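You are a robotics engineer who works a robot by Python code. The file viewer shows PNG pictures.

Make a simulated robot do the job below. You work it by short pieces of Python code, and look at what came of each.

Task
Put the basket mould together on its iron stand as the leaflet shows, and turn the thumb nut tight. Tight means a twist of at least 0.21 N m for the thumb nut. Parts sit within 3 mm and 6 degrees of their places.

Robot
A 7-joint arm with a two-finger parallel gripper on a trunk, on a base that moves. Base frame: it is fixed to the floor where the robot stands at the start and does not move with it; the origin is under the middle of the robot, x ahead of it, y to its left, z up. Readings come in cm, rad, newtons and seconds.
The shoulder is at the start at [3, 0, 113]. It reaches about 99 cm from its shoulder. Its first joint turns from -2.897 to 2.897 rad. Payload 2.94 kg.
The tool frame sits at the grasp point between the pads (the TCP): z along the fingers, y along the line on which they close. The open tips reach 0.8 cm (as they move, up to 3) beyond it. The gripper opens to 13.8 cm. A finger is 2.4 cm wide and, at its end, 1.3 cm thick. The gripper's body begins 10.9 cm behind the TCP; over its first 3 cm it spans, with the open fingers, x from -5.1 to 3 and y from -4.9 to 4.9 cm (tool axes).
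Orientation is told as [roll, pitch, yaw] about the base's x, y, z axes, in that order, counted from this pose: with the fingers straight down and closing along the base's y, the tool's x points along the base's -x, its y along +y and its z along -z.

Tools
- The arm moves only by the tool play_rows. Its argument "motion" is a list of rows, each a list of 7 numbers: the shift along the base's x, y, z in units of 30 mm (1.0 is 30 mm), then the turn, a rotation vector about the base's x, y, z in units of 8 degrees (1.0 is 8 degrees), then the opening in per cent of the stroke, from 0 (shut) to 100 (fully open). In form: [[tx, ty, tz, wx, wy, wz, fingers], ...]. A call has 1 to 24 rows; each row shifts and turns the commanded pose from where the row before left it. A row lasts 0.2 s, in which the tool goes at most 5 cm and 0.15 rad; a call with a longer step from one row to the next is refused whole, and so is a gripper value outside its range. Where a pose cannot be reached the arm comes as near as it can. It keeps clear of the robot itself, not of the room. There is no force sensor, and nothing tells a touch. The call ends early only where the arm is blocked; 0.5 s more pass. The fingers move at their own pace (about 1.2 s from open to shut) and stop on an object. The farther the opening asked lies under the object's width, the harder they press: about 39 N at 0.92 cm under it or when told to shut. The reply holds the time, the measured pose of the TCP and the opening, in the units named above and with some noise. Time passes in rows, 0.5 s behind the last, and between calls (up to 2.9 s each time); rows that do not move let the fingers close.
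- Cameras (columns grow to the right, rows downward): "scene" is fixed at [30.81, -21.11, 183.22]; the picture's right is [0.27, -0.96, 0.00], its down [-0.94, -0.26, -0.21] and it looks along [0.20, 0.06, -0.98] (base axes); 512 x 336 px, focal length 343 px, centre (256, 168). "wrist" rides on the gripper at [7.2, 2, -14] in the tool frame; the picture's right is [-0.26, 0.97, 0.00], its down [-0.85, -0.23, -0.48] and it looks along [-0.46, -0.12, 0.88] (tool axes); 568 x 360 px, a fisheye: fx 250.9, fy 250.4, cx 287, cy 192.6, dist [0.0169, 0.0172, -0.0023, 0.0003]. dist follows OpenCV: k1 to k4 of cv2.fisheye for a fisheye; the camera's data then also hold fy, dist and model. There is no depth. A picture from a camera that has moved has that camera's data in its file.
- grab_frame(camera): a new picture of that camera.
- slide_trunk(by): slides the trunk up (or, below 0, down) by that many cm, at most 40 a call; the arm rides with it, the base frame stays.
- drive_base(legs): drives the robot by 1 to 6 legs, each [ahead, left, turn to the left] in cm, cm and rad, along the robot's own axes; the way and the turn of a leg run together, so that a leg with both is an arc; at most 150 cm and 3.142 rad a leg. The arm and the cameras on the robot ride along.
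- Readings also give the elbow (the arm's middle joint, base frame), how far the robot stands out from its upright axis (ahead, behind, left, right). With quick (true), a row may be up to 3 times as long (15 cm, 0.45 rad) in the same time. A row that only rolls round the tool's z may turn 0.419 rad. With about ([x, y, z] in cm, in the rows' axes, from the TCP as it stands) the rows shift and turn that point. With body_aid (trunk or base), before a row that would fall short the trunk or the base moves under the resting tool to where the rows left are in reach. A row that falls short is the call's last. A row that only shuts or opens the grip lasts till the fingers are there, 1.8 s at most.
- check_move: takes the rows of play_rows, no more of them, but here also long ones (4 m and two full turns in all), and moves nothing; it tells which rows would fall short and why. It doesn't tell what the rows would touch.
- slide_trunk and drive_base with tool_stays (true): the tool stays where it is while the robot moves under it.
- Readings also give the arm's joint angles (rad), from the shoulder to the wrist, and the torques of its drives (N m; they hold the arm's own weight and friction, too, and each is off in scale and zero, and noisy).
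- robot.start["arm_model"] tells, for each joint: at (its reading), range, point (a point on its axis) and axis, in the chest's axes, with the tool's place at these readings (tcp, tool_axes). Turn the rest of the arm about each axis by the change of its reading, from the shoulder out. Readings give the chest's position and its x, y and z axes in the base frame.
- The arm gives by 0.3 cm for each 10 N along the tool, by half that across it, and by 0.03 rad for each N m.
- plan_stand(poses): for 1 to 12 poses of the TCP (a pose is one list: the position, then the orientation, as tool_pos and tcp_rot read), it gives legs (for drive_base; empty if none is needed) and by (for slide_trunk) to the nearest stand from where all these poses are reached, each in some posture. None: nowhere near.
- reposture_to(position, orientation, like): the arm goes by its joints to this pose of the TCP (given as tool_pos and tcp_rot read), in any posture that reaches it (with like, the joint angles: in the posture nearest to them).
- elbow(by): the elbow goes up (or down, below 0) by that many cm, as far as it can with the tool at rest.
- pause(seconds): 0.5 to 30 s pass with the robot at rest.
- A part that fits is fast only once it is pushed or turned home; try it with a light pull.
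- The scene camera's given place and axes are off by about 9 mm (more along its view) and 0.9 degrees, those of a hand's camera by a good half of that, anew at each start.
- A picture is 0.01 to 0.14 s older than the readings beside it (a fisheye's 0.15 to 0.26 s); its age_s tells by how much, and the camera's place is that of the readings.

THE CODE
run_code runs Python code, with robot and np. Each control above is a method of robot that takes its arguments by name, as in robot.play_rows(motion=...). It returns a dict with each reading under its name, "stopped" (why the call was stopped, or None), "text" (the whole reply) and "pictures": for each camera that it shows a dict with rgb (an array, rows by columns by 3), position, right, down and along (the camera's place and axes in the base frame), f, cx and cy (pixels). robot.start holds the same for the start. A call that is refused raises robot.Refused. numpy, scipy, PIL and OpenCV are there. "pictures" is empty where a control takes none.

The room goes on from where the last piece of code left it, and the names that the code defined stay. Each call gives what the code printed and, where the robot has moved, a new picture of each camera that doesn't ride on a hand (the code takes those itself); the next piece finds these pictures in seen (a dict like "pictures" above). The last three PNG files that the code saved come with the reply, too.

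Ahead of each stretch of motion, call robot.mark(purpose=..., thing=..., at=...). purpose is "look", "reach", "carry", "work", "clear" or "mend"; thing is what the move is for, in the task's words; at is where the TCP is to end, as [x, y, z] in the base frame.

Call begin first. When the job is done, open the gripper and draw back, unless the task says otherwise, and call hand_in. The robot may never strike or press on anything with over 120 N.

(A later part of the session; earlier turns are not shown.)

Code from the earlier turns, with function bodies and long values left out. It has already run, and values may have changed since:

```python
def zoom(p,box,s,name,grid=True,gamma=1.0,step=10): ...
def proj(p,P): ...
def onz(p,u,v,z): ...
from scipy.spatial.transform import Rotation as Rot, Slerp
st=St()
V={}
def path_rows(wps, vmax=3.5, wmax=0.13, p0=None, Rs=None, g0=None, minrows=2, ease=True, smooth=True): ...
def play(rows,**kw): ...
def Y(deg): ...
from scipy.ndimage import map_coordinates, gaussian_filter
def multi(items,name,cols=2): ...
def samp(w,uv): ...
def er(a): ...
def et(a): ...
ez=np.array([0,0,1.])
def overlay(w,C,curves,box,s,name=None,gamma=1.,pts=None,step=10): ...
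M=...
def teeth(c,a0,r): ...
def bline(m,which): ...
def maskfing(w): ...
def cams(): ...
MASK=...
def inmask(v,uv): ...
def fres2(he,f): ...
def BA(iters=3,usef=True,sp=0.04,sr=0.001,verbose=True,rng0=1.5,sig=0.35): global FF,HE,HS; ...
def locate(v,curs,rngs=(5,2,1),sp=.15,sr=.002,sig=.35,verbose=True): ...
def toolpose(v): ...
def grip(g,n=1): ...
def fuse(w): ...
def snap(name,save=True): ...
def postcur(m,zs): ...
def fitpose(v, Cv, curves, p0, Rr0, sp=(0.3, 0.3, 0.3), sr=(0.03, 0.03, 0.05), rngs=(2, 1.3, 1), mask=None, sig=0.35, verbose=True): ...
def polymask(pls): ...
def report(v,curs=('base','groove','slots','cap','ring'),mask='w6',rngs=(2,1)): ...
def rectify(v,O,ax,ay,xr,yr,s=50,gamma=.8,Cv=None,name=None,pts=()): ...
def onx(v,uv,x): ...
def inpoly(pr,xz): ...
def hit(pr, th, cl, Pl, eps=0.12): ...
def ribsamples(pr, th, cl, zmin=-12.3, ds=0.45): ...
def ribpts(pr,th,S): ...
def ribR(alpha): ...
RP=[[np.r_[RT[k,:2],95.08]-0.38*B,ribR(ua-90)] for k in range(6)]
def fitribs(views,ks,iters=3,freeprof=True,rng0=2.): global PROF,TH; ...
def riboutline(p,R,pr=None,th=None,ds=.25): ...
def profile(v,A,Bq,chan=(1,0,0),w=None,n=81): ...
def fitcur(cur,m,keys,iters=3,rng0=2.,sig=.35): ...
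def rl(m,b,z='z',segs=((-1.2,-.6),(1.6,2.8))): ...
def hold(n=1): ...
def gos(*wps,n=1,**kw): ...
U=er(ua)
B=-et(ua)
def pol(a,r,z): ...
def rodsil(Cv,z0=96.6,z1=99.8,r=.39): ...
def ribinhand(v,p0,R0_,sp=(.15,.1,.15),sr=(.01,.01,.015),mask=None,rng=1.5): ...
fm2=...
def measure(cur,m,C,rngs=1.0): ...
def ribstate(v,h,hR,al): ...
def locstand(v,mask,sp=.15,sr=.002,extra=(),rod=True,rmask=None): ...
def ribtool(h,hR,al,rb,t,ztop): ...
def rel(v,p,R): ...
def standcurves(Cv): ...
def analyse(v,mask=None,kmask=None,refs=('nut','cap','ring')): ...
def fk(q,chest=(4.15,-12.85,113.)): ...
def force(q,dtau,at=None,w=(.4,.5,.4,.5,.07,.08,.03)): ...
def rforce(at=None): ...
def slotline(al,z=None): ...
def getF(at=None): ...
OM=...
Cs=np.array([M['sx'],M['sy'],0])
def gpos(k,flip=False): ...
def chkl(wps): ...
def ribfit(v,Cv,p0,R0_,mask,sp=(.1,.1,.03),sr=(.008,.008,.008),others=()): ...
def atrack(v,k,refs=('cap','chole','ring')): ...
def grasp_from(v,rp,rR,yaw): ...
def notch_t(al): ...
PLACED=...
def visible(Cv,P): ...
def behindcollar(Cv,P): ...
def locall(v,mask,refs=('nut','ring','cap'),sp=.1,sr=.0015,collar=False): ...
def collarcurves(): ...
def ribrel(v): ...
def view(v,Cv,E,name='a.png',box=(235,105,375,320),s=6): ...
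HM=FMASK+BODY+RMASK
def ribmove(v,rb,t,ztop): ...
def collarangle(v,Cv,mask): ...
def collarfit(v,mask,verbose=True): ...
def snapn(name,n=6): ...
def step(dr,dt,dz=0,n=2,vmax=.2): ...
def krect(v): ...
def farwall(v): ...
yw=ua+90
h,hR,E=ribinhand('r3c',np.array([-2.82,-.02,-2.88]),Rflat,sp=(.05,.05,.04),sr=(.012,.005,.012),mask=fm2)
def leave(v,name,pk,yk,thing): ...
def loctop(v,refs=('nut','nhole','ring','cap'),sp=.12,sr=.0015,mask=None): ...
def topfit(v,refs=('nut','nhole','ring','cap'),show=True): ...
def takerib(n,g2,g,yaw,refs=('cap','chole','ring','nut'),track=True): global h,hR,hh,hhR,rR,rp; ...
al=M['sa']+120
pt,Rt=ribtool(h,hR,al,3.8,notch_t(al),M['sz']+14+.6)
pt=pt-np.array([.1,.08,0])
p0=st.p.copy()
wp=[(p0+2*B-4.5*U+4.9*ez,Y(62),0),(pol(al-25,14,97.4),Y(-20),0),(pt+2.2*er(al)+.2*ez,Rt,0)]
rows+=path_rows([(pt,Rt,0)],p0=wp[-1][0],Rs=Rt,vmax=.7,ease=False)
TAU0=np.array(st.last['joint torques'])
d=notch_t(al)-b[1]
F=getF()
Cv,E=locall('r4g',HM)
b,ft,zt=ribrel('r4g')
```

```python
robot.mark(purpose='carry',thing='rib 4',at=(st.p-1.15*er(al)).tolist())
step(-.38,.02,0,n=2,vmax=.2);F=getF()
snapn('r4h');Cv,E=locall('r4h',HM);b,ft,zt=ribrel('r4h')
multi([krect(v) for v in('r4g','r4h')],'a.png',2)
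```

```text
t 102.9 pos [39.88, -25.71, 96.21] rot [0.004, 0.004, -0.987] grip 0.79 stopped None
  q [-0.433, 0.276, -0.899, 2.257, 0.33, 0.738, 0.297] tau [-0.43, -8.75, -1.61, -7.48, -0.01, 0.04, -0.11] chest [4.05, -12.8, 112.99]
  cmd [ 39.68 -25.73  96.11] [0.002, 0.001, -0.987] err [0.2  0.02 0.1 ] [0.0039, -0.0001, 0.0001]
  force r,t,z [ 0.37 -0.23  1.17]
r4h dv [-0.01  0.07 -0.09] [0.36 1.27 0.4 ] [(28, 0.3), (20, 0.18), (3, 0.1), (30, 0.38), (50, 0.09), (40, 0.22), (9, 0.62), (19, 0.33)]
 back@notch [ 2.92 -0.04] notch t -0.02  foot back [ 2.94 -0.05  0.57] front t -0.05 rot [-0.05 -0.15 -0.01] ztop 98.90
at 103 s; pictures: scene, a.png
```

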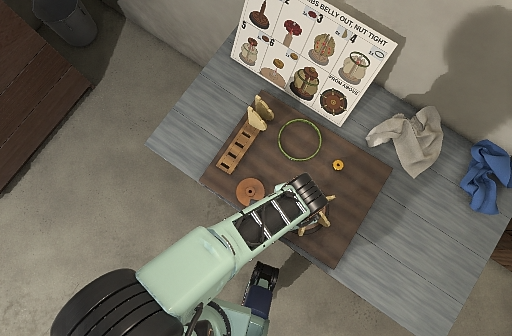

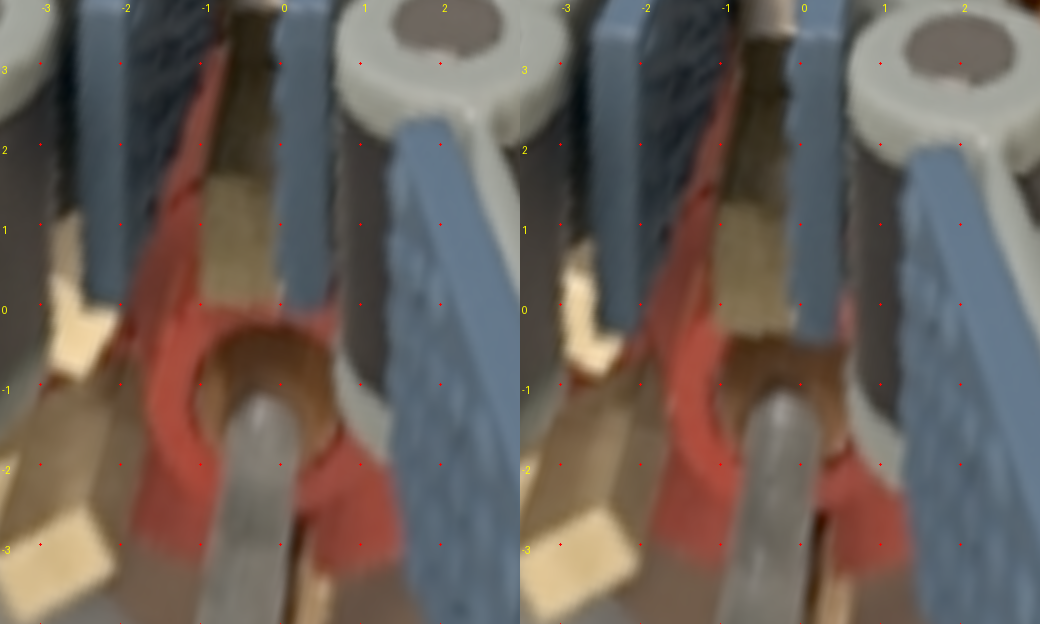

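```python
def slidein(n,b,ft):
    global TAU0,Cv,E
    step(-(ft[0]-2.12),-.02-ft[1],-(ft[2]-M['sz']-.25),n=2,vmax=.3);F=getF()
    snapn(n+'i');Cv,E=locall(n+'i',HM);b,ft,zt=ribrel(n+'i')
    return b,ft,zt
def lowerin(n,b,ft):
    global TAU0,Cv,E
    TAU0=np.array(st.last['joint torques'])
    step(0,0,-(ft[2]-M['sz']+.3),n=1,vmax=.3);F=getF()
    if abs(F[2])<3:
        step(0,0,-.5,n=2,vmax=.3);F=getF()
    snapn(n+'k');Cv,E=locall(n+'k',HM);return (*ribrel(n+'k'),F)
b,ft,zt=slidein('r4',b,ft)
if abs(ft[1]+.02)<.045 and 2.0<ft[0]<2.2:
    b,ft,zt,F=lowerin('r4',b,ft)
```

```text
t 104.0 pos [40.18, -26.32, 95.77] rot [0.004, 0.002, -0.987] grip 0.79 stopped None
  q [-0.398, 0.302, -0.885, 2.239, 0.356, 0.74, 0.26] tau [0.22, -8.45, -1.49, -7.66, 0.11, 0.03, -0.18] chest [4.04, -12.8, 112.99]
  cmd [ 40.11 -26.43  95.79] [0.002, 0.001, -0.987] err [ 0.07  0.11 -0.02] [0.0023, -0.0012, 0.0002]
  force r,t,z [ 0.35 -0.67  0.53]
r4i dv [ 0.04 -0.04 -0.01] [-0.28  0.45  0.76] [(27, 0.26), (25, 0.18), (5, 0.06), (29, 0.23), (50, 0.07), (32, 0.22), (8, 0.42), (19, 0.22)]
 back@notch [2.07 0.01] notch t -0.02  foot back [ 2.08 -0.    0.29] front t -0.00 rot [-0.09 -0.09 -0.05] ztop 98.61
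t 105.0 pos [40.31, -26.21, 95.11] rot [0.0, -0.001, -0.989] grip 0.79 stopped None
  q [-0.389, 0.318, -0.871, 2.244, 0.374, 0.723, 0.25] tau [-0.26, -9.15, -1.24, -7.32, 0.22, 0.3, -0.14] chest [4.04, -12.8, 112.99]
  cmd [ 40.11 -26.43  95.2 ] [0.002, 0.001, -0.987] err [ 0.2   0.22 -0.09] [-0.0024, 0.0005, -0.0018]
  force r,t,z [ 1.17 -0.37  1.48]
t 105.8 pos [40.23, -26.29, 94.69] rot [0.002, 0.001, -0.989] grip 0.79 stopped None
  q [-0.374, 0.33, -0.857, 2.248, 0.393, 0.712, 0.232] tau [0.03, -9.76, -1.57, -7.14, 0.11, 0.17, -0.16] chest [4.05, -12.8, 112.99]
  cmd [ 40.11 -26.43  94.7 ] [0.002, 0.001, -0.987] err [ 0.12  0.14 -0.01] [0.0003, -0.0001, -0.0018]
  force r,t,z [0.61 0.14 2.42]
r4k dv [ 0.    0.02 -0.05] [-0.08  1.08  0.77] [(29, 0.36), (22, 0.16), (3, 0.03), (29, 0.4), (50, 0.07), (31, 0.2), (9, 0.45), (18, 0.2)]
 back@notch [ 2.09 -0.06] notch t -0.02  foot back [ 2.1  -0.07 -0.84] front t -0.07 rot [-0.03 -0.04 -0.06] ztop 97.49
at 106 s; pictures: scene
```

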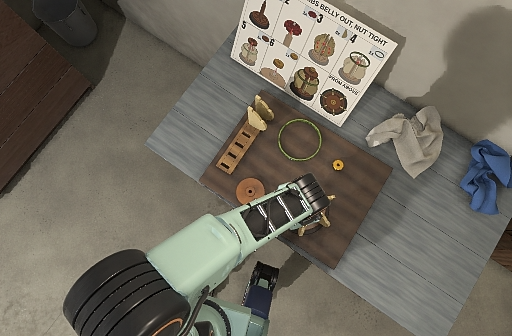

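```python
robot.mark(purpose='work',thing='rib 4',at=(st.p-.98*ez).tolist())
step(0,.02,-.98,n=2,vmax=.4);F=getF()
snapn('r4l');Cv,E=locall('r4l',HM);b,ft,zt=ribrel('r4l');_=view('r4l',Cv,E,s=4)
chkl([(st.p+10*ez,st.R),(Cs+np.array([7.,1,104.6]),Y(0)),(gpos(4)+7*ez,Y(yw))])
```

```text
t 106.9 pos [40.31, -26.26, 93.9] rot [0.002, -0.004, -0.988] grip 0.79 stopped None
  q [-0.365, 0.347, -0.843, 2.253, 0.408, 0.691, 0.223] tau [-0.72, -7.05, -0.46, -4.51, 0.4, 0.1, -0.15] chest [3.96, -12.84, 112.89]
  cmd [ 40.09 -26.44  93.72] [0.002, 0.001, -0.987] err [0.22 0.18 0.18] [-0.0038, -0.0028, -0.0008]
  force r,t,z [ 0.71 -1.48 -9.41]
r4l dv [-0.03  0.04  0.05] [-0.2   1.07  1.19] [(24, 0.16), (21, 0.14), (3, 0.14), (28, 0.28), (50, 0.1), (30, 0.2), (4, 0.6), (19, 0.21)]
 back@notch [ 2.13 -0.1 ] notch t -0.02  foot back [ 2.09 -0.08 -1.5 ] front t -0.09 rot [ 0.07  0.22 -0.06] ztop 96.83
every row is in reach
at 107 s; pictures: scene, a.png
```

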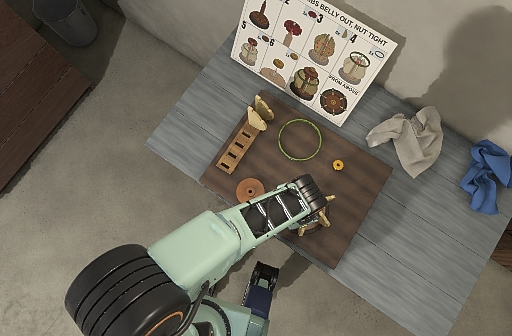

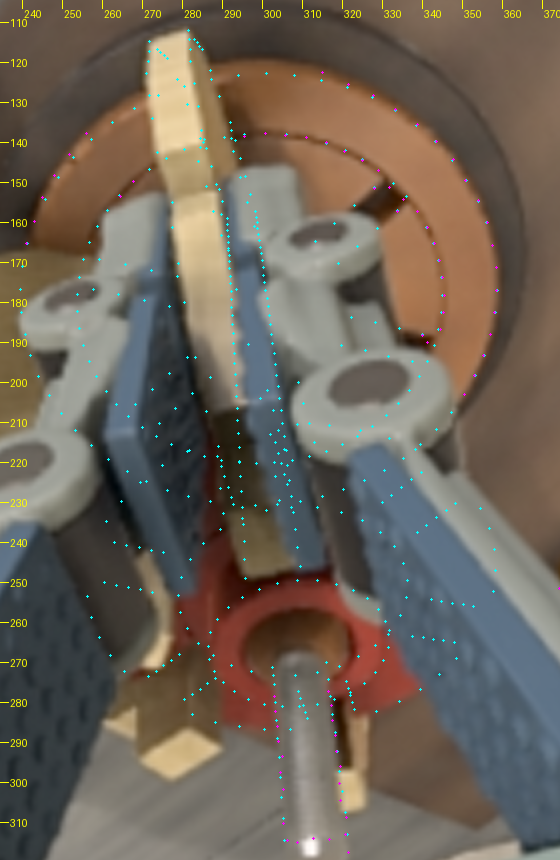

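```python
leave('r4l','k4',Cs+np.array([6.2,4.6,104.6]),35,'rib 4')
kp,ka=topfit('k4')
```

```text
t 107.7 pos [40.22, -26.21, 93.96] rot [0.003, 0.003, -0.987] grip 2.08 stopped None
  q [-0.358, 0.347, -0.838, 2.257, 0.414, 0.695, 0.215] tau [0.13, -9.84, -1.91, -6.64, 0.03, 0.14, -0.17] chest [4.11, -12.85, 113.08]
  cmd [ 40.09 -26.44  93.92] [0.002, 0.001, -0.987] err [0.13 0.23 0.04] [0.0026, 0.0002, 0.0002]
t 111.6 pos [49.32, -25.61, 104.63] rot [0.001, 0.003, 0.611] grip 2.0 stopped None
  q [-0.257, 0.307, -0.658, 1.861, 0.211, 1.047, -1.093] tau [-0.52, -12.29, -1.77, -8.52, -0.03, -0.03, -0.09] chest [4.12, -12.85, 113.04]
  cmd [ 49.06 -25.71 104.6 ] [0.0, 0.0, 0.611] err [0.26 0.1  0.03] [-0.0009, 0.003, 0.0001]
k4 dv [-0.02 -0.03  0.09] [0.3  0.26 1.46] [(40, 0.2), (17, 0.1), (30, 0.16), (12, 0.23), (20, 0.12), (40, 0.09)]
fit dx [-0.01 -0.01  0.03] [-0.06 -0.   -0.82] sd [0.01 0.01 0.03] [0.16 0.16 0.18] n 117 med 0.21
collar [ 0.05 -0.05 95.03] angle rel -0.6824849148470618
tip [ 0.03  0.04 -0.  ] RODOFF [ 0.03 -0.02  0.  ]
at 112 s; pictures: scene, a.png
```

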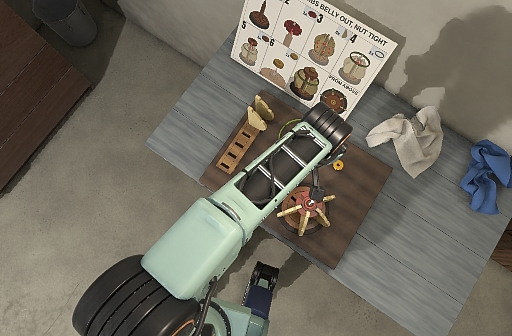

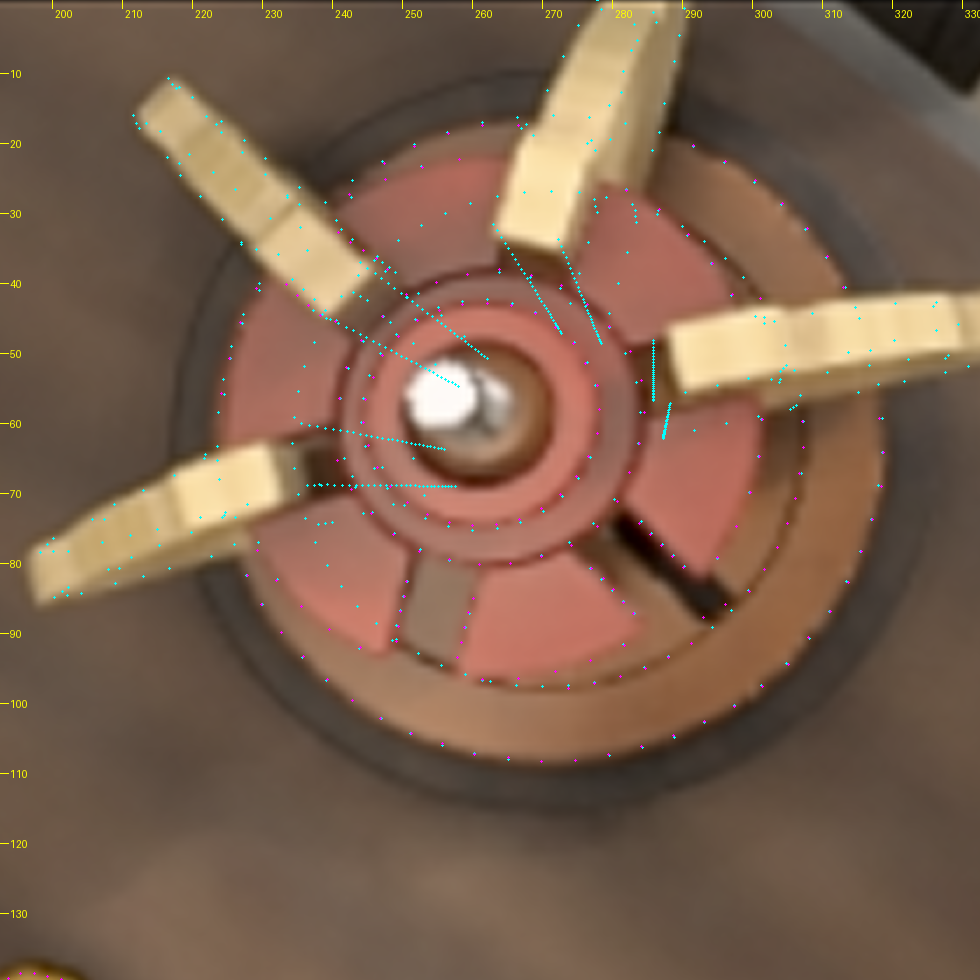

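```python
M['kx'],M['ky'],M['ka']=float(kp[0]),float(kp[1]),float(ka)
ALS=[M['sa']+a for a in(240,300,180,120,60,0)]
def ribpose(a,lean,side=0,rb=2.08):
    F=ribR(a);Rl=Rot.from_rotvec(np.radians([-side,lean,0])).as_matrix()
    piv=Cs+(rb+2.5)*er(a)+(96.87-14.1)*ez
    return piv+F@Rl@np.array([-2.5,0,14.1]),F@Rl
def tongue(v,a,Cv=None):
    # radial position of the tongue's back edge, and its t, from a top view
    Cv=Cv or cams()[v];out=[]
    rs=np.linspace(1.6,3.4,181)
    prof=np.mean([samp(V[v],proj(Cv,Cs+rs[:,None]*er(a)+t*et(a)+96.87*ez))[:,1] for t in(-.15,0,.15)],0)
    g=np.gradient(gaussian_filter(prof,3));r0=rs[g.argmax()]
    ts=np.linspace(-.9,.9,181)
    prof=np.mean([samp(V[v],proj(Cv,Cs+r*er(a)+ts[:,None]*et(a)+96.87*ez))[:,1] for r in r0+np.array([.3,.5,.7])],0)
    g=np.gradient(gaussian_filter(prof,3));return round(r0,2),round((ts[g.argmax()]+ts[g.argmin()])/2,2),round(ts[g.argmin()]-ts[g.argmax()],2)
for v,n in(('k1',1),('k2',2),('k3',3),('k4',4)): print(v,[tongue(v,a) for a in ALS[:n]])
rectify('k4',np.r_[Cs[:2],96.87],np.array([1.,0,0]),np.array([0,1.,0]),(-7,7),(-7,7),65,gamma=.8,name='a.png');
```

```text
k1 [(np.float64(2.19), np.float64(0.1), np.float64(0.8))]
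k2 [(np.float64(2.07), np.float64(-0.07), np.float64(0.81)), (np.float64(2.01), np.float64(-0.08), np.float64(0.77))]
k3 [(np.float64(2.07), np.float64(0.04), np.float64(0.79)), (np.float64(2.02), np.float64(0.04), np.float64(0.76)), (np.float64(2.04), np.float64(-0.01), np.float64(0.82))]
k4 [(np.float64(2.07), np.float64(0.04), np.float64(0.78)), (np.float64(2.49), np.float64(0.01), np.float64(0.79)), (np.float64(2.07), np.float64(-0.01), np.float64(0.8)), (np.float64(2.31), np.float64(-0.01), np.float64(0.79))]
at 112 s; pictures: a.png
```

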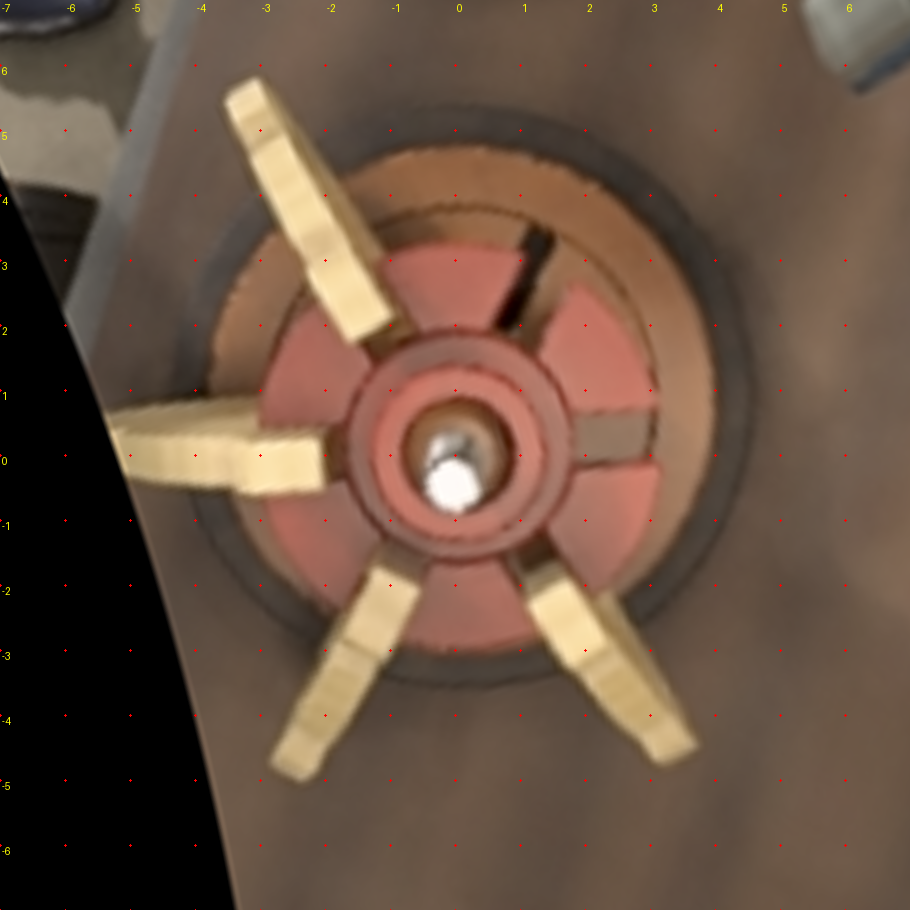

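```python
for i,(r0,a) in enumerate(zip((2.07,2.49,2.07,2.31),ALS)): PLACED[i]=list(ribpose(a,np.degrees((r0-2.07)/14.1)))
RODOFF=np.array([.02,.02,0])
k=4
g=gpos(k)+[-.18,-.15,0]
robot.mark(purpose='reach',thing='rib 5',at=g.tolist())
gos((g+[-1.5,-1.5,8.2],Y(yw-3),14),(g+7*ez,Y(yw),14),n=2)
snapn('r5a');rp,rR,hh,hhR=atrack('r5a',k,refs=('cap','chole','ring','nut'));g2=grasp_from('r5a',rp,rR,yw);print(g,g2)
Cv=cams()['r5a'];_=overlay(V['r5a'],Cv,[riboutline(rp,rR,ds=.4)],(220,90,380,300),4,'a.png',gamma=.8)
```

```text
t 113.7 pos [62.71, -11.04, 99.65] rot [0.006, 0.004, 1.27] grip 2.0 stopped None
  q [-0.312, 0.649, -0.426, 1.456, 0.281, 1.105, -1.431] tau [0.0, -18.49, -1.88, -8.57, 0.09, -0.03, -0.17] chest [4.12, -12.86, 113.09]
  cmd [ 62.73 -11.04  99.5 ] [0.0, 0.0, 1.27] err [-0.02  0.    0.15] [-0.002, 0.0069, 0.0002]
r5a dv [0.12 0.06 0.12] [ 0.45 -0.9   0.3 ] n 76 med px 0.07278701577314056
fit dx [ 0.02 -0.03  0.  ] [-0.06  0.09 -0.35] sd [0.01 0.02 0.03] [0.2  0.1  0.11] n 86 med 0.14
vis-cmd [0.12 0.05 0.25] rib in tool [-2.91 -0.07  4.43] [ 0.06  0.   -0.29]
[ 62.73 -11.04  92.5 ] [ 62.81 -10.97  92.26]
at 114 s; pictures: scene, a.png
```

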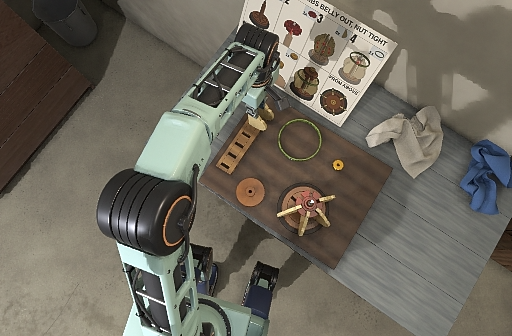

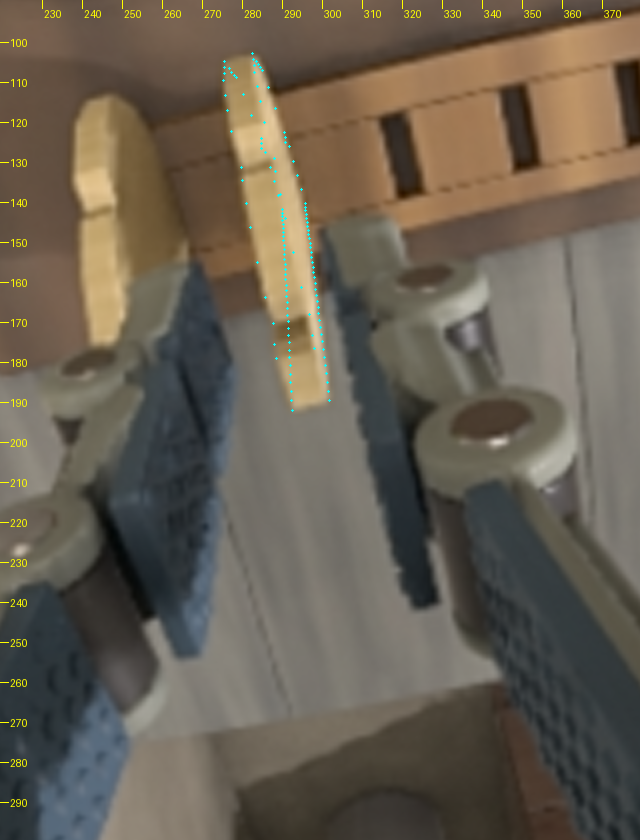

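```python
takerib('r5',g2,g,yw)
al=M['sa']+60
pt,Rt=ribtool(h,hR,al,3.8,notch_t(al),M['sz']+14+.6)
p0=st.p.copy()
wp=[(p0+2*B-5*U+4.9*ez,Y(55),0),(pol(al,15,97.4),Y(-30),0),(pol(al,11,96.9),Y(-95),0),(pt+2.2*er(al)+.2*ez,Rt,0)]
print([w[0] for w in wp])
chkl([(p0+2.7*ez,st.R)]+[(a,b) for a,b,_ in wp]+[(pt-2*ez-1.6*er(al),Rt)])
```

```text
t 115.0 pos [62.98, -10.72, 92.17] rot [0.006, 0.002, 1.268] grip 2.0 stopped None
  q [-0.288, 0.747, -0.377, 1.51, 0.312, 0.951, -1.449] tau [-0.34, -19.45, -2.22, -7.95, -0.01, -0.04, -0.11] chest [4.13, -12.85, 113.09]
  cmd [ 62.78 -10.99  92.34] [0.0, 0.0, 1.27] err [ 0.2   0.27 -0.17] [-0.0001, 0.0063, -0.0018]
r5b dv [0.04 0.03 0.03] [-0.28 -0.55 -0.44] n 63 med px 0.14783264509070373
fit dx [-0.   -0.02 -0.01] [-0.02 -0.12 -0.51] sd [0.01 0.03 0.03] [0.18 0.09 0.09] n 84 med 0.12
vis-cmd [ 0.17  0.28 -0.06] rib in tool [-2.59 -0.   -3.02] [ 0.24 -0.05 -0.21]
t 115.8 pos [62.98, -10.72, 92.17] rot [0.006, 0.002, 1.268] grip 0.79 stopped None
  q [-0.288, 0.747, -0.377, 1.51, 0.312, 0.951, -1.449] tau [-0.05, -18.97, -2.2, -8.36, -0.03, 0.06, -0.13] chest [4.13, -12.85, 113.09]
  cmd [ 62.78 -10.99  92.34] [0.0, 0.0, 1.27] err [ 0.2   0.27 -0.17] [-0.0001, 0.0063, -0.0018]
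t 116.1 pos [62.98, -10.72, 92.17] rot [0.006, 0.002, 1.268] grip 0.79 stopped None
  q [-0.288, 0.747, -0.377, 1.51, 0.312, 0.951, -1.449] tau [-0.12, -19.11, -2.26, -8.37, -0.03, 0.06, -0.14] chest [4.13, -12.85, 113.09]
  cmd [ 62.78 -10.99  92.34] [0.0, 0.0, 1.27] err [ 0.2   0.27 -0.17] [-0.0001, 0.0063, -0.0018]
fit dx [0.02 0.03 0.01] [ 0.05  0.05 -0.34] sd [0.03 0.01 0.04] [0.12 0.19 0.23] n 49 med 0.12
in hand [-2.57  0.03 -3.02] [ 0.05  0.05 -0.34]
[array([ 57.42, -11.42,  97.24]), array([ 49.49, -16.85,  97.4 ]), array([ 47.73, -20.44,  96.9 ]), array([ 46.73, -22.67,  96.11])]
every row is in reach
at 116 s; pictures: scene, a.png
```

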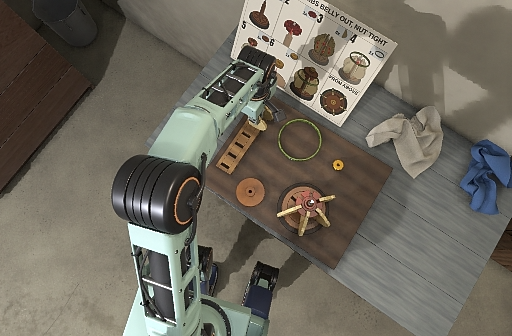

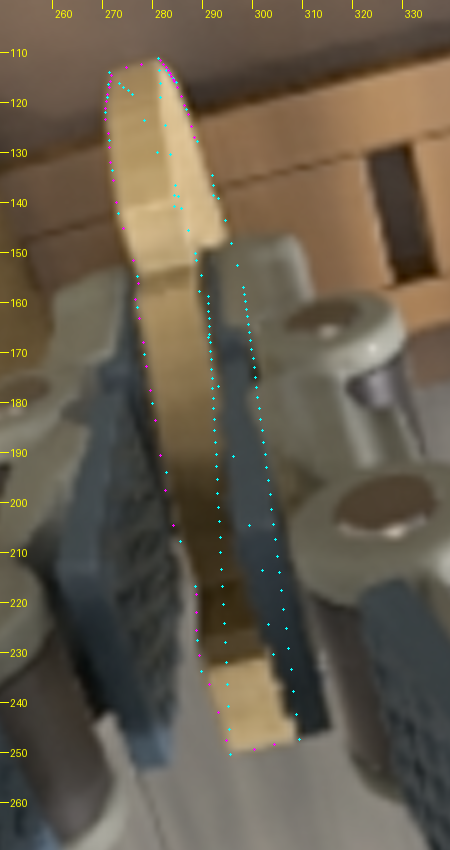

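```python
pt=pt-np.array([.1,.1,0])
wp[-1]=(pt+2.2*er(al)+.2*ez,Rt,0)
wp[0]=(p0+2*B-4.5*U+4.9*ez,Y(45),0)
robot.mark(purpose='carry',thing='rib 5',at=pt.tolist())
rows=path_rows([(p0+2.7*ez,None,0)],vmax=1.6,ease=False)
rows+=path_rows(wp,p0=p0+2.7*ez,vmax=3.5,wmax=.135)
rows+=path_rows([(pt,Rt,0)],p0=wp[-1][0],Rs=Rt,vmax=.7,ease=False)
print(len(rows),max(np.linalg.norm(r[3:6]) for r in rows)*np.radians(8))
play(rows+hold(2))
TAU0=np.array(st.last['joint torques'])
snapn('r5d');Cv,E=locall('r5d',HM);b,ft,zt=ribrel('r5d');_=view('r5d',Cv,E)
a_,b_,_=ribinhand('r5d',h,hR,sp=(.05,.05,.04),sr=(.012,.005,.012),mask=fm2)
```

```text
32 0.13626058328705437
t 123.4 pos [45.92, -24.69, 95.93] rot [0.001, -0.001, -2.034] grip 0.79 stopped None
  q [-0.686, 0.656, -1.241, 2.087, 0.773, 0.972, 1.059] tau [-0.51, -11.28, -5.21, -6.58, -0.03, -0.05, -0.08] chest [4.13, -12.85, 113.12]
  cmd [ 45.66 -24.74  95.91] [0.001, -0.001, -2.034] err [0.26 0.05 0.02] [-0.0001, -0.0, 0.0005]
r5d dv [-0.08  0.13 -0.  ] [0.79 0.48 0.14] [(22, 0.2), (12, 0.13), (1, 0.18), (30, 0.15), (34, 0.23), (40, 0.32), (12, 0.36), (19, 0.18)]
 back@notch [ 3.87 -0.14] notch t -0.10  foot back [ 3.88 -0.14  0.72] front t -0.14 rot [ 0.   -0.05 -0.01] ztop 99.05
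fit dx [ 0.   -0.03  0.  ] [-0.2  -0.01 -0.19] sd [0.03 0.01 0.03] [0.11 0.18 0.22] n 49 med 0.12
at 123 s; pictures: scene, a.png
```

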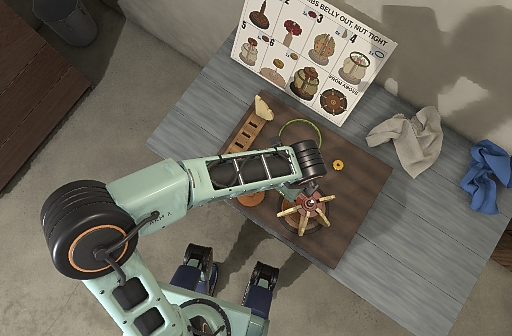

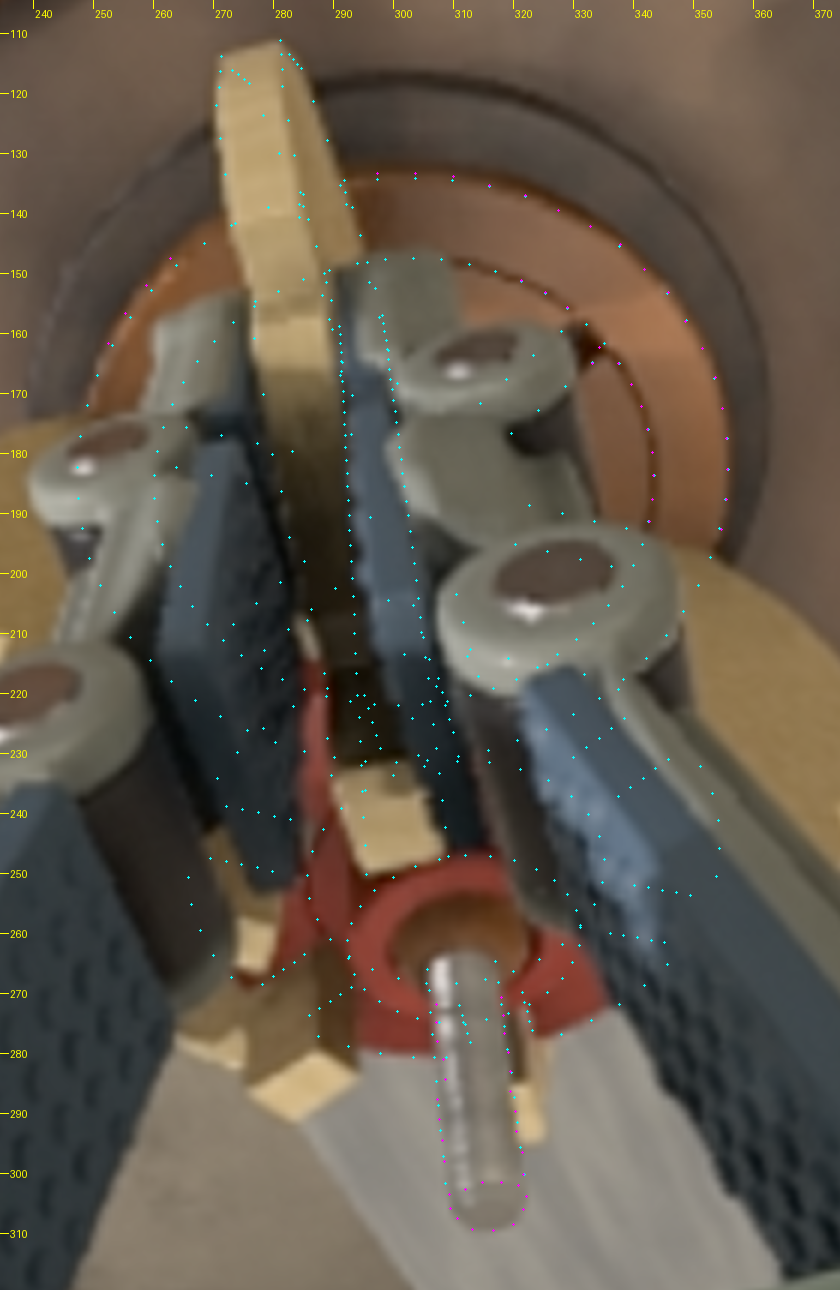

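```python
h,hR=(h+a_)/2,Rot.from_matrix(np.array([hR,b_])).mean().as_matrix()
b,ft,zt=ribrel('r5d')
step(-(b[0]-3.36),(notch_t(al)-.025-b[1])*.8,-.1,n=2,vmax=.25)
snapn('r5e');Cv,E=locall('r5e',HM);b,ft,zt=ribrel('r5e');F=getF()
d=notch_t(al)-.02-b[1]
if abs(d)<.04 and F[0]>-2:
    step(-(b[0]-2.94),d*.7,0,n=2,vmax=.2);F=getF()
    snapn('r5f');Cv,E=locall('r5f',HM);b,ft,zt=ribrel('r5f')
    multi([krect(v) for v in('r5d','r5e','r5f')],'a.png',3)
```

```text
back@notch [ 3.87 -0.14] notch t -0.10  foot back [ 3.88 -0.15  0.72] front t -0.15 rot [-0.1  -0.05  0.09] ztop 99.04
t 124.5 pos [45.59, -24.92, 95.86] rot [0.001, -0.001, -2.036] grip 0.79 stopped None
  q [-0.674, 0.654, -1.237, 2.093, 0.773, 0.963, 1.045] tau [-0.41, -10.47, -5.19, -6.93, -0.04, 0.05, -0.12] chest [4.13, -12.85, 113.12]
  cmd [ 45.43 -25.2   95.81] [0.001, -0.001, -2.034] err [0.16 0.28 0.05] [-0.0001, -0.0, -0.0015]
r5e dv [-0.01 -0.03 -0.04] [0.61 0.72 1.28] [(25, 0.23), (17, 0.1), (2, 0.27), (30, 0.18), (33, 0.3), (40, 0.29), (8, 0.34), (17, 0.22)]
 back@notch [ 3.34 -0.05] notch t -0.10  foot back [ 3.34 -0.06  0.55] front t -0.06 rot [-0.05  0.01  0.07] ztop 98.87
  force r,t,z [ 0.08  0.26 -0.38]
at 125 s; pictures: scene
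```

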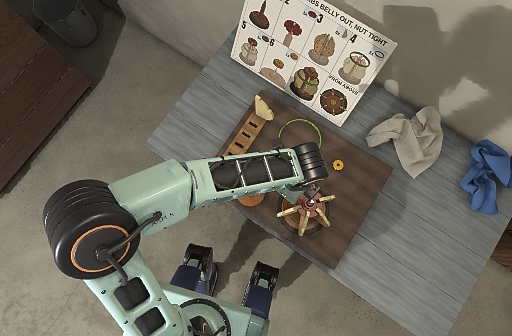

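```python
step(-.08,-.075,0,n=2,vmax=.2)
snapn('r5f');Cv,E=locall('r5f',HM);b,ft,zt=ribrel('r5f');F=getF()
d=notch_t(al)-.025-b[1]
if abs(d)<.04 and F[0]>-2:
    step(-(b[0]-2.94),d*.7-.01,0,n=2,vmax=.2);F=getF()
    snapn('r5g');Cv,E=locall('r5g',HM);b,ft,zt=ribrel('r5g')
    multi([krect(v) for v in('r5e','r5f','r5g')],'a.png',3)
```

```text
t 125.2 pos [45.56, -25.21, 95.85] rot [0.001, -0.002, -2.034] grip 0.79 stopped None
  q [-0.67, 0.654, -1.236, 2.091, 0.775, 0.965, 1.044] tau [-0.49, -10.88, -5.12, -6.64, 0.02, -0.04, -0.12] chest [4.13, -12.85, 113.12]
  cmd [ 45.46 -25.3   95.81] [0.001, -0.001, -2.034] err [0.1  0.09 0.04] [-0.001, 0.0004, 0.0005]
r5f dv [-0.02  0.04 -0.02] [0.97 0.49 0.57] [(24, 0.19), (19, 0.12), (2, 0.19), (30, 0.21), (33, 0.33), (40, 0.24), (12, 0.54), (17, 0.21)]
 back@notch [ 3.26 -0.12] notch t -0.10  foot back [ 3.26 -0.13  0.55] front t -0.13 rot [-0.09  0.    0.08] ztop 98.88
  force r,t,z [ 0.17 -0.11 -0.69]
t 126.1 pos [45.57, -25.48, 95.88] rot [0.001, -0.001, -2.034] grip 0.79 stopped None
  q [-0.661, 0.654, -1.234, 2.091, 0.773, 0.963, 1.037] tau [-0.61, -10.4, -5.2, -6.67, -0.01, -0.05, -0.08] chest [4.13, -12.85, 113.12]
  cmd [ 45.33 -25.6   95.81] [0.001, -0.001, -2.034] err [0.24 0.12 0.07] [-0.0001, -0.0, 0.0005]
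  force r,t,z [ 0.03 -0.09 -1.17]
r5g dv [-0.1   0.06 -0.02] [0.   0.09 0.45] [(25, 0.45), (20, 0.1), (2, 0.12), (30, 0.19), (31, 0.3), (40, 0.35), (10, 0.15), (19, 0.31)]
 back@notch [ 2.95 -0.17] notch t -0.10  foot back [ 2.95 -0.19  0.5 ] front t -0.19 rot [-0.15  0.    0.11] ztop 98.83
at 126 s; pictures: scene, a.png
```

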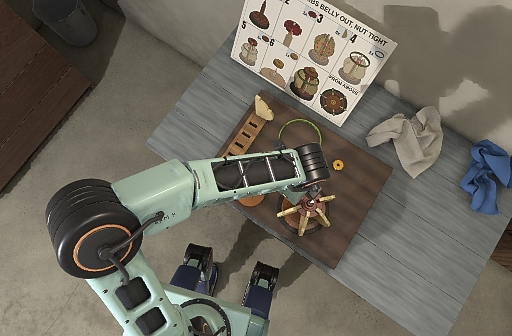

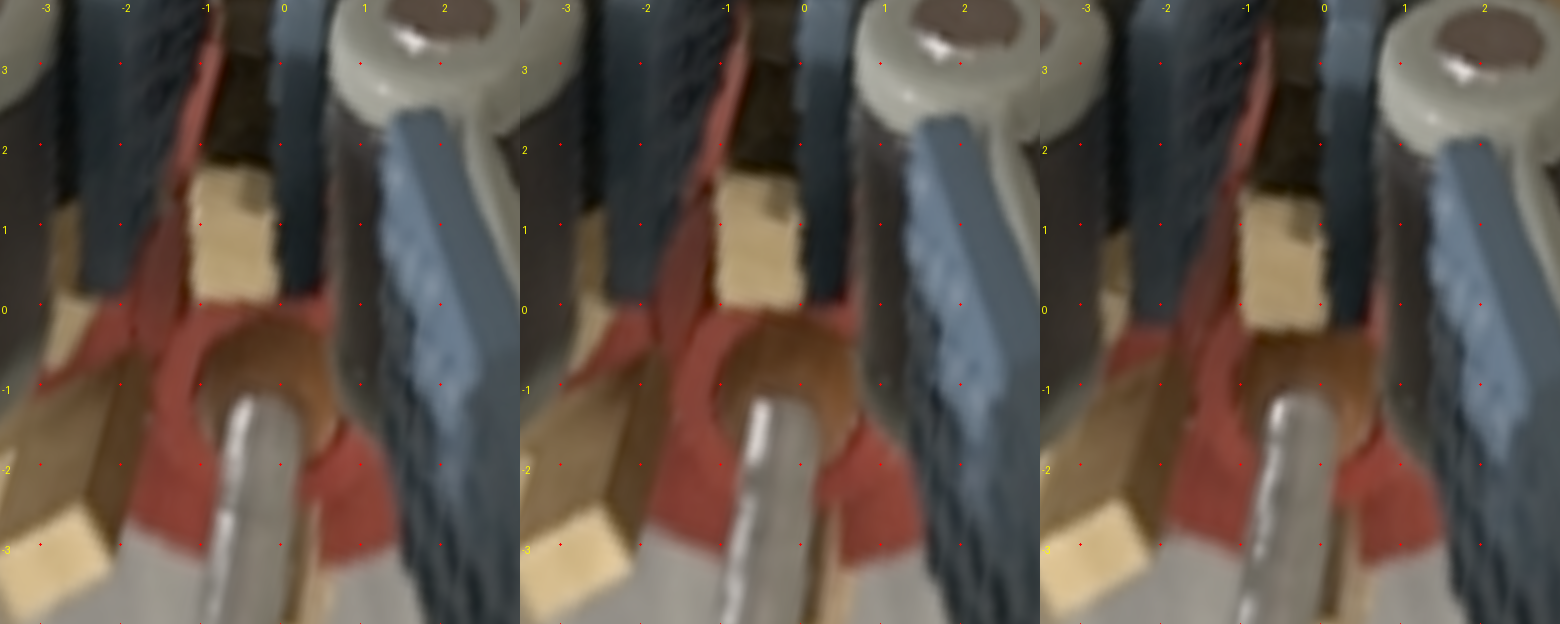

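```python
ft=ft+[-.02,.03,0]
b,ft,zt=slidein('r5',b,ft)
if abs(ft[1]+.03)<.045 and 2.0<ft[0]<2.2:
    b,ft,zt,F=lowerin('r5',b,ft)
```

```text
t 127.2 pos [45.09, -25.94, 95.64] rot [0.001, -0.001, -2.034] grip 0.79 stopped None
  q [-0.648, 0.649, -1.234, 2.101, 0.773, 0.955, 1.019] tau [-0.35, -10.3, -4.94, -7.04, -0.01, 0.08, -0.1] chest [4.13, -12.85, 113.12]
  cmd [ 44.85 -26.26  95.56] [0.001, -0.001, -2.034] err [0.24 0.32 0.08] [-0.0001, -0.0, 0.0005]
  force r,t,z [ 0.25  0.25 -0.9 ]
r5i dv [-0.05  0.1   0.01] [ 0.1  -0.63  0.58] [(25, 0.2), (22, 0.1), (4, 0.14), (30, 0.18), (30, 0.25), (40, 0.29), (8, 0.46), (19, 0.38)]
 back@notch [2.3  0.03] notch t -0.10  foot back [2.29 0.01 0.41] front t 0.01 rot [-0.14  0.01  0.09] ztop 98.73
at 127 s; pictures: scene
```

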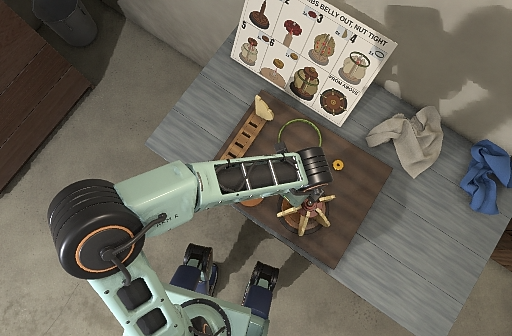

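```python
step(-.17,-.03,-.15,n=2,vmax=.3);F=getF()
snapn('r5j');Cv,E=locall('r5j',HM);b,ft,zt=ribrel('r5j')
if abs(ft[1]+.03)<.05 and 2.0<ft[0]<2.2:
    b,ft,zt,F=lowerin('r5',b,ft)
```

```text
t 127.9 pos [45.05, -26.16, 95.63] rot [0.001, -0.001, -2.034] grip 0.79 stopped None
  q [-0.639, 0.651, -1.23, 2.101, 0.775, 0.953, 1.012] tau [0.23, -10.34, -4.63, -6.83, 0.1, -0.06, -0.13] chest [4.13, -12.85, 113.12]
  cmd [ 44.8  -26.43  95.41] [0.001, -0.001, -2.034] err [0.25 0.27 0.22] [-0.0001, -0.0, 0.0005]
  force r,t,z [ 0.29 -0.44 -2.4 ]
r5j dv [-0.11  0.05 -0.05] [0.07 0.2  1.03] [(27, 0.33), (22, 0.11), (4, 0.16), (30, 0.17), (29, 0.31), (40, 0.22), (5, 0.56), (19, 0.22)]
 back@notch [ 2.08 -0.05] notch t -0.10  foot back [ 2.07 -0.06  0.29] front t -0.06 rot [-0.1   0.02  0.09] ztop 98.62
t 128.7 pos [45.03, -26.07, 94.93] rot [0.001, -0.002, -2.036] grip 0.79 stopped None
  q [-0.628, 0.661, -1.211, 2.105, 0.789, 0.942, 1.005] tau [-0.3, -10.64, -4.75, -7.02, 0.19, -0.04, -0.08] chest [4.13, -12.85, 113.13]
  cmd [ 44.8  -26.43  94.81] [0.001, -0.001, -2.034] err [0.23 0.36 0.12] [-0.001, 0.0004, -0.0015]
  force r,t,z [ 0.44 -0.14  0.9 ]
t 129.5 pos [44.94, -26.1, 94.39] rot [-0.001, -0.001, -2.034] grip 0.79 stopped None
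  q [-0.613, 0.668, -1.196, 2.107, 0.801, 0.932, 0.993] tau [0.44, -11.75, -5.05, -6.89, 0.14, -0.18, -0.17] chest [4.12, -12.85, 113.12]
  cmd [ 44.8  -26.43  94.31] [0.001, -0.001, -2.034] err [0.14 0.33 0.08] [0.0007, 0.0017, 0.0005]
  force r,t,z [-0.08 -0.38  2.47]
r5k dv [-0.01  0.03 -0.06] [0.57 0.11 0.72] [(25, 0.26), (21, 0.06), (2, 0.28), (30, 0.19), (29, 0.35), (40, 0.3), (5, 0.25), (20, 0.29)]
 back@notch [ 2.06 -0.08] notch t -0.10  foot back [ 2.07 -0.08 -0.94] front t -0.08 rot [ 0.   -0.06  0.12] ztop 97.39
at 130 s; pictures: scene
```

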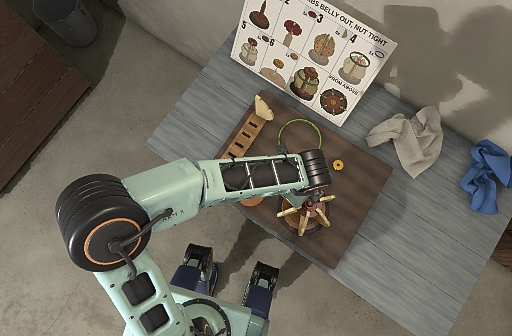

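```python
robot.mark(purpose='work',thing='rib 5',at=(st.p-.88*ez).tolist())
step(0,.03,-.88,n=2,vmax=.4);F=getF()
snapn('r5l');Cv,E=locall('r5l',HM);b,ft,zt=ribrel('r5l');_=view('r5l',Cv,E,s=4)
yf=yw-180
chkl([(st.p+10*ez,st.R),(gpos(5)+7*ez,Y(yf)),(gpos(5),Y(yf)),(gpos(5)+5*ez,Y(yf)),(pol(15,14,97.4),Y(-30)),(pol(3.8,4.9,94),Y(3.8))])
print(st.last['text'])
```

```text
t 130.6 pos [45.08, -26.26, 93.84] rot [-0.001, -0.002, -2.036] grip 0.79 stopped None
  q [-0.6, 0.677, -1.18, 2.108, 0.812, 0.922, 0.988] tau [0.47, -9.75, -3.68, -4.96, 0.22, -0.44, -0.17] chest [4.07, -12.82, 113.13]
  cmd [ 44.77 -26.41  93.43] [0.001, -0.001, -2.034] err [0.31 0.15 0.41] [-0.0001, 0.0022, -0.0015]
  force r,t,z [-0.36 -1.32 -6.48]
r5l dv [-0.03  0.08 -0.04] [1.02 0.55 0.33] [(25, 0.21), (22, 0.09), (2, 0.28), (30, 0.17), (28, 0.29), (40, 0.19), (2, 1.27), (20, 0.44)]
 back@notch [ 2.07 -0.09] notch t -0.10  foot back [ 2.06 -0.08 -1.46] front t -0.08 rot [0.06 0.04 0.05] ztop 96.87
every row is in reach
time_s: 130.6
tool_pos: [45.08, -26.26, 93.84]
tcp_rot: [-0.001, -0.002, -2.036]
gripper_width: 0.79
joint angles: [-0.6, 0.677, -1.18, 2.108, 0.812, 0.922, 0.988]
joint torques: [0.47, -9.75, -3.68, -4.96, 0.22, -0.44, -0.17]
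elbow: [27.99, -1.98, 140.17]
joints allow a turn about the tool's z of: [2.269, -5.585]
trunk travel left (down, up): [-35.0, 10.4]
robot x, y, heading: [4.29, -12.79, -0.001]
stands out: [48.1, 28.3, 28.3, 28.3]
chest position: [4.07, -12.82, 113.13]
chest axes: [[1.0, 0.0042, 0.0007], [-0.0042, 1.0, -0.0003], [-0.0007, 0.0003, 1.0]]
at 131 s; pictures: scene, a.png
```

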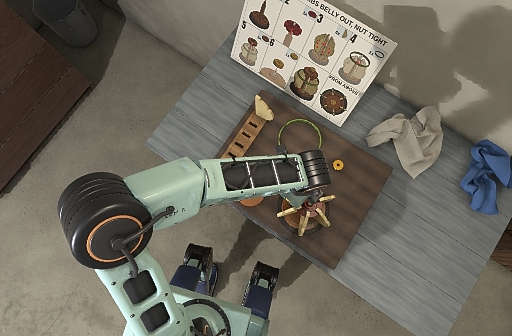

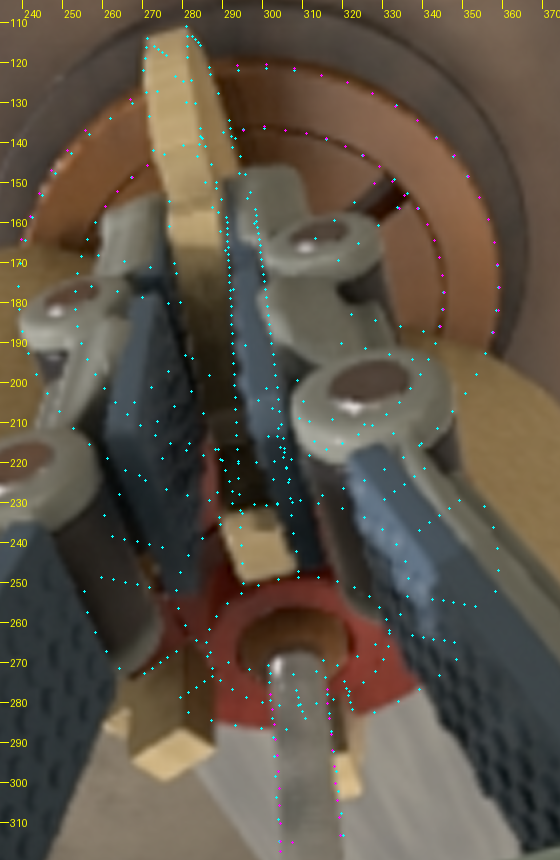

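```python
CS=cams()['S0']
for uv in((233,55),(341,127)):
    P=onz(CS,*uv,80.5);print(P,P@U,P@B)
print(gpos(5)@U,gpos(5)@B)
for z in(95,105,110):
    P=onz(CS,398,44,z);print(P,P@U,P@B)
zoom(V['S0'],(200,0,420,200),5,'a.png');
```

```text
[85.27  3.53 80.5 ] 80.3863687028715 -28.649404712067195
[ 70.66 -35.85  80.5 ] 78.11244609800119 13.295772442544404
67.13928426999973 -8.249299350989512
[ 93.1  -43.63  95.  ] 101.8496394493661 14.07290086245884
[ 86.   -41.01 105.  ] 94.29027816414113 13.676622545814745
[ 82.45 -39.7  110.  ] 90.51059752152867 13.4784833874927
at 131 s; pictures: a.png
```

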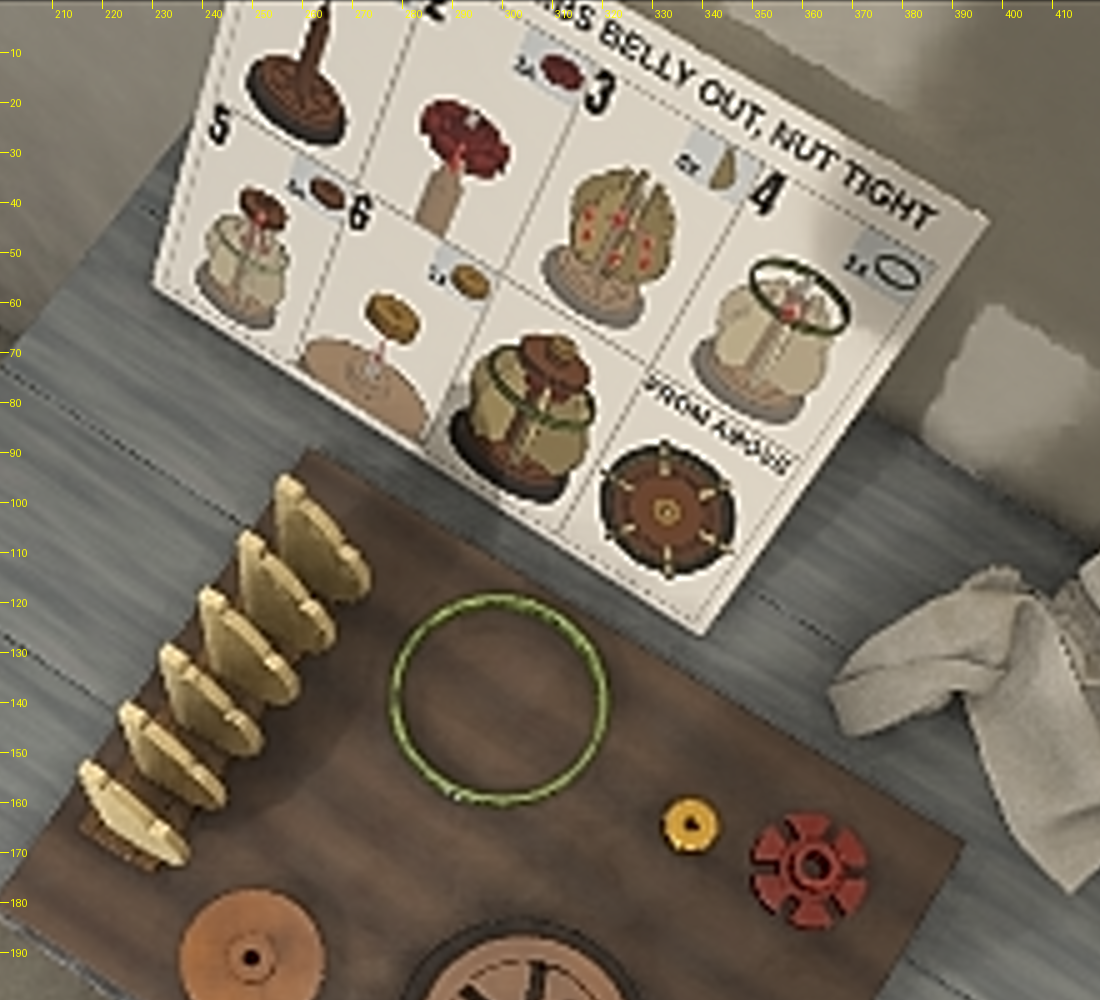

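```python
p,R=toolpose('r5l');PLACED.append([p+R@h,R@hR]);PLACED[-1][0][2]=96.87
robot.mark(purpose='clear',thing='rib 5',at=(st.p*[1,1,0]+101*ez).tolist())
play([[0,0,.2/3,0,0,0,0],[0,0,0,0,0,0,15]])
k=5;g=gpos(k)+[-.18,-.2,0]
p1=st.p*[1,1,0]+101*ez
rows=path_rows([(st.p+5*ez,None,15),(p1,None,14),(p1+[3,3,.8],None,14),(g+[-1.5,-1.2,8],Y(yf),14),(g+7*ez,Y(yf),14)])
play(rows[:3])
robot.mark(purpose='reach',thing='rib 6',at=g.tolist())
play(rows[3:]+[[0,0,0,0,0,0,14]]*2)
snapn('r6a');zoom(V['r6a'],(0,0,568,360),2.5,'w.png',step=20)
MASK['r6a']=OM;Cv=locate('r6a',('cap','chole','ring','nut','base'),rngs=(2,1),sp=.07,sr=.0012)
rp,rR,E=ribfit('r6a',Cv,*RP[k],OM)
Rflip=np.diag([-1.,1,-1])
p,R=toolpose('r6a');hh,hhR=R.T@(rp-p),R.T@rR;print(p-st.p,hh,np.degrees(Rot.from_matrix(hhR@Rflip.T).as_rotvec()))
g2=grasp_from('r6a',rp,rR,yf);print(g,g2)
_=overlay(V['r6a'],Cv,[riboutline(rp,rR,ds=.4)],(220,70,380,280),4,'a.png',gamma=.8,pts=E)
```

```text
t 131.3 pos [45.06, -26.27, 93.61] rot [-0.001, -0.002, -2.036] grip 2.07 stopped None
  q [-0.597, 0.677, -1.175, 2.112, 0.815, 0.916, 0.984] tau [-0.63, -11.78, -5.11, -6.12, 0.1, -0.05, -0.17] chest [4.12, -12.85, 113.11]
  cmd [ 44.77 -26.41  93.63] [0.001, -0.001, -2.034] err [ 0.29  0.14 -0.02] [-0.0001, 0.0022, -0.0015]
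t 132.8 pos [44.97, -26.09, 100.71] rot [0.008, 0.0, -2.033] grip 1.9 stopped None
  q [-0.74, 0.581, -1.36, 2.049, 0.665, 1.056, 1.093] tau [-0.25, -9.13, -4.79, -7.86, -0.07, 0.11, -0.1] chest [4.12, -12.85, 113.03]
  cmd [ 44.77 -26.41 100.71] [0.001, -0.001, -2.034] err [0.2  0.32 0.  ] [-0.0024, -0.0068, 0.0015]
t 135.1 pos [66.61, -12.19, 99.49] rot [0.004, -0.001, -1.87] grip 1.9 stopped None
  q [-0.569, 0.958, -1.063, 1.286, 0.822, 1.342, 1.408] tau [-0.59, -19.55, -6.02, -6.86, 0.11, -0.05, -0.17] chest [4.08, -12.78, 112.87]
  cmd [ 66.39 -12.23  99.5 ] [0.0, 0.0, -1.872] err [ 0.22  0.04 -0.01] [-0.0021, -0.0035, 0.0018]
r6a dv [0.02 0.11 0.09] [0.37 0.73 0.21] n 97 med px 0.13585999385058609
fit dx [ 0.   -0.06  0.  ] [ 0.23 -0.56 -0.2 ] sd [0.02 0.02 0.03] [0.18 0.13 0.18] n 88 med 0.13
[0.24 0.12 0.15] [ 2.81 -0.07  4.34] [ 0.22  0.23 -0.47]
[ 66.39 -12.23  92.5 ] [ 66.35 -12.21  92.34]
at 135 s; pictures: scene, w.png, a.png
```

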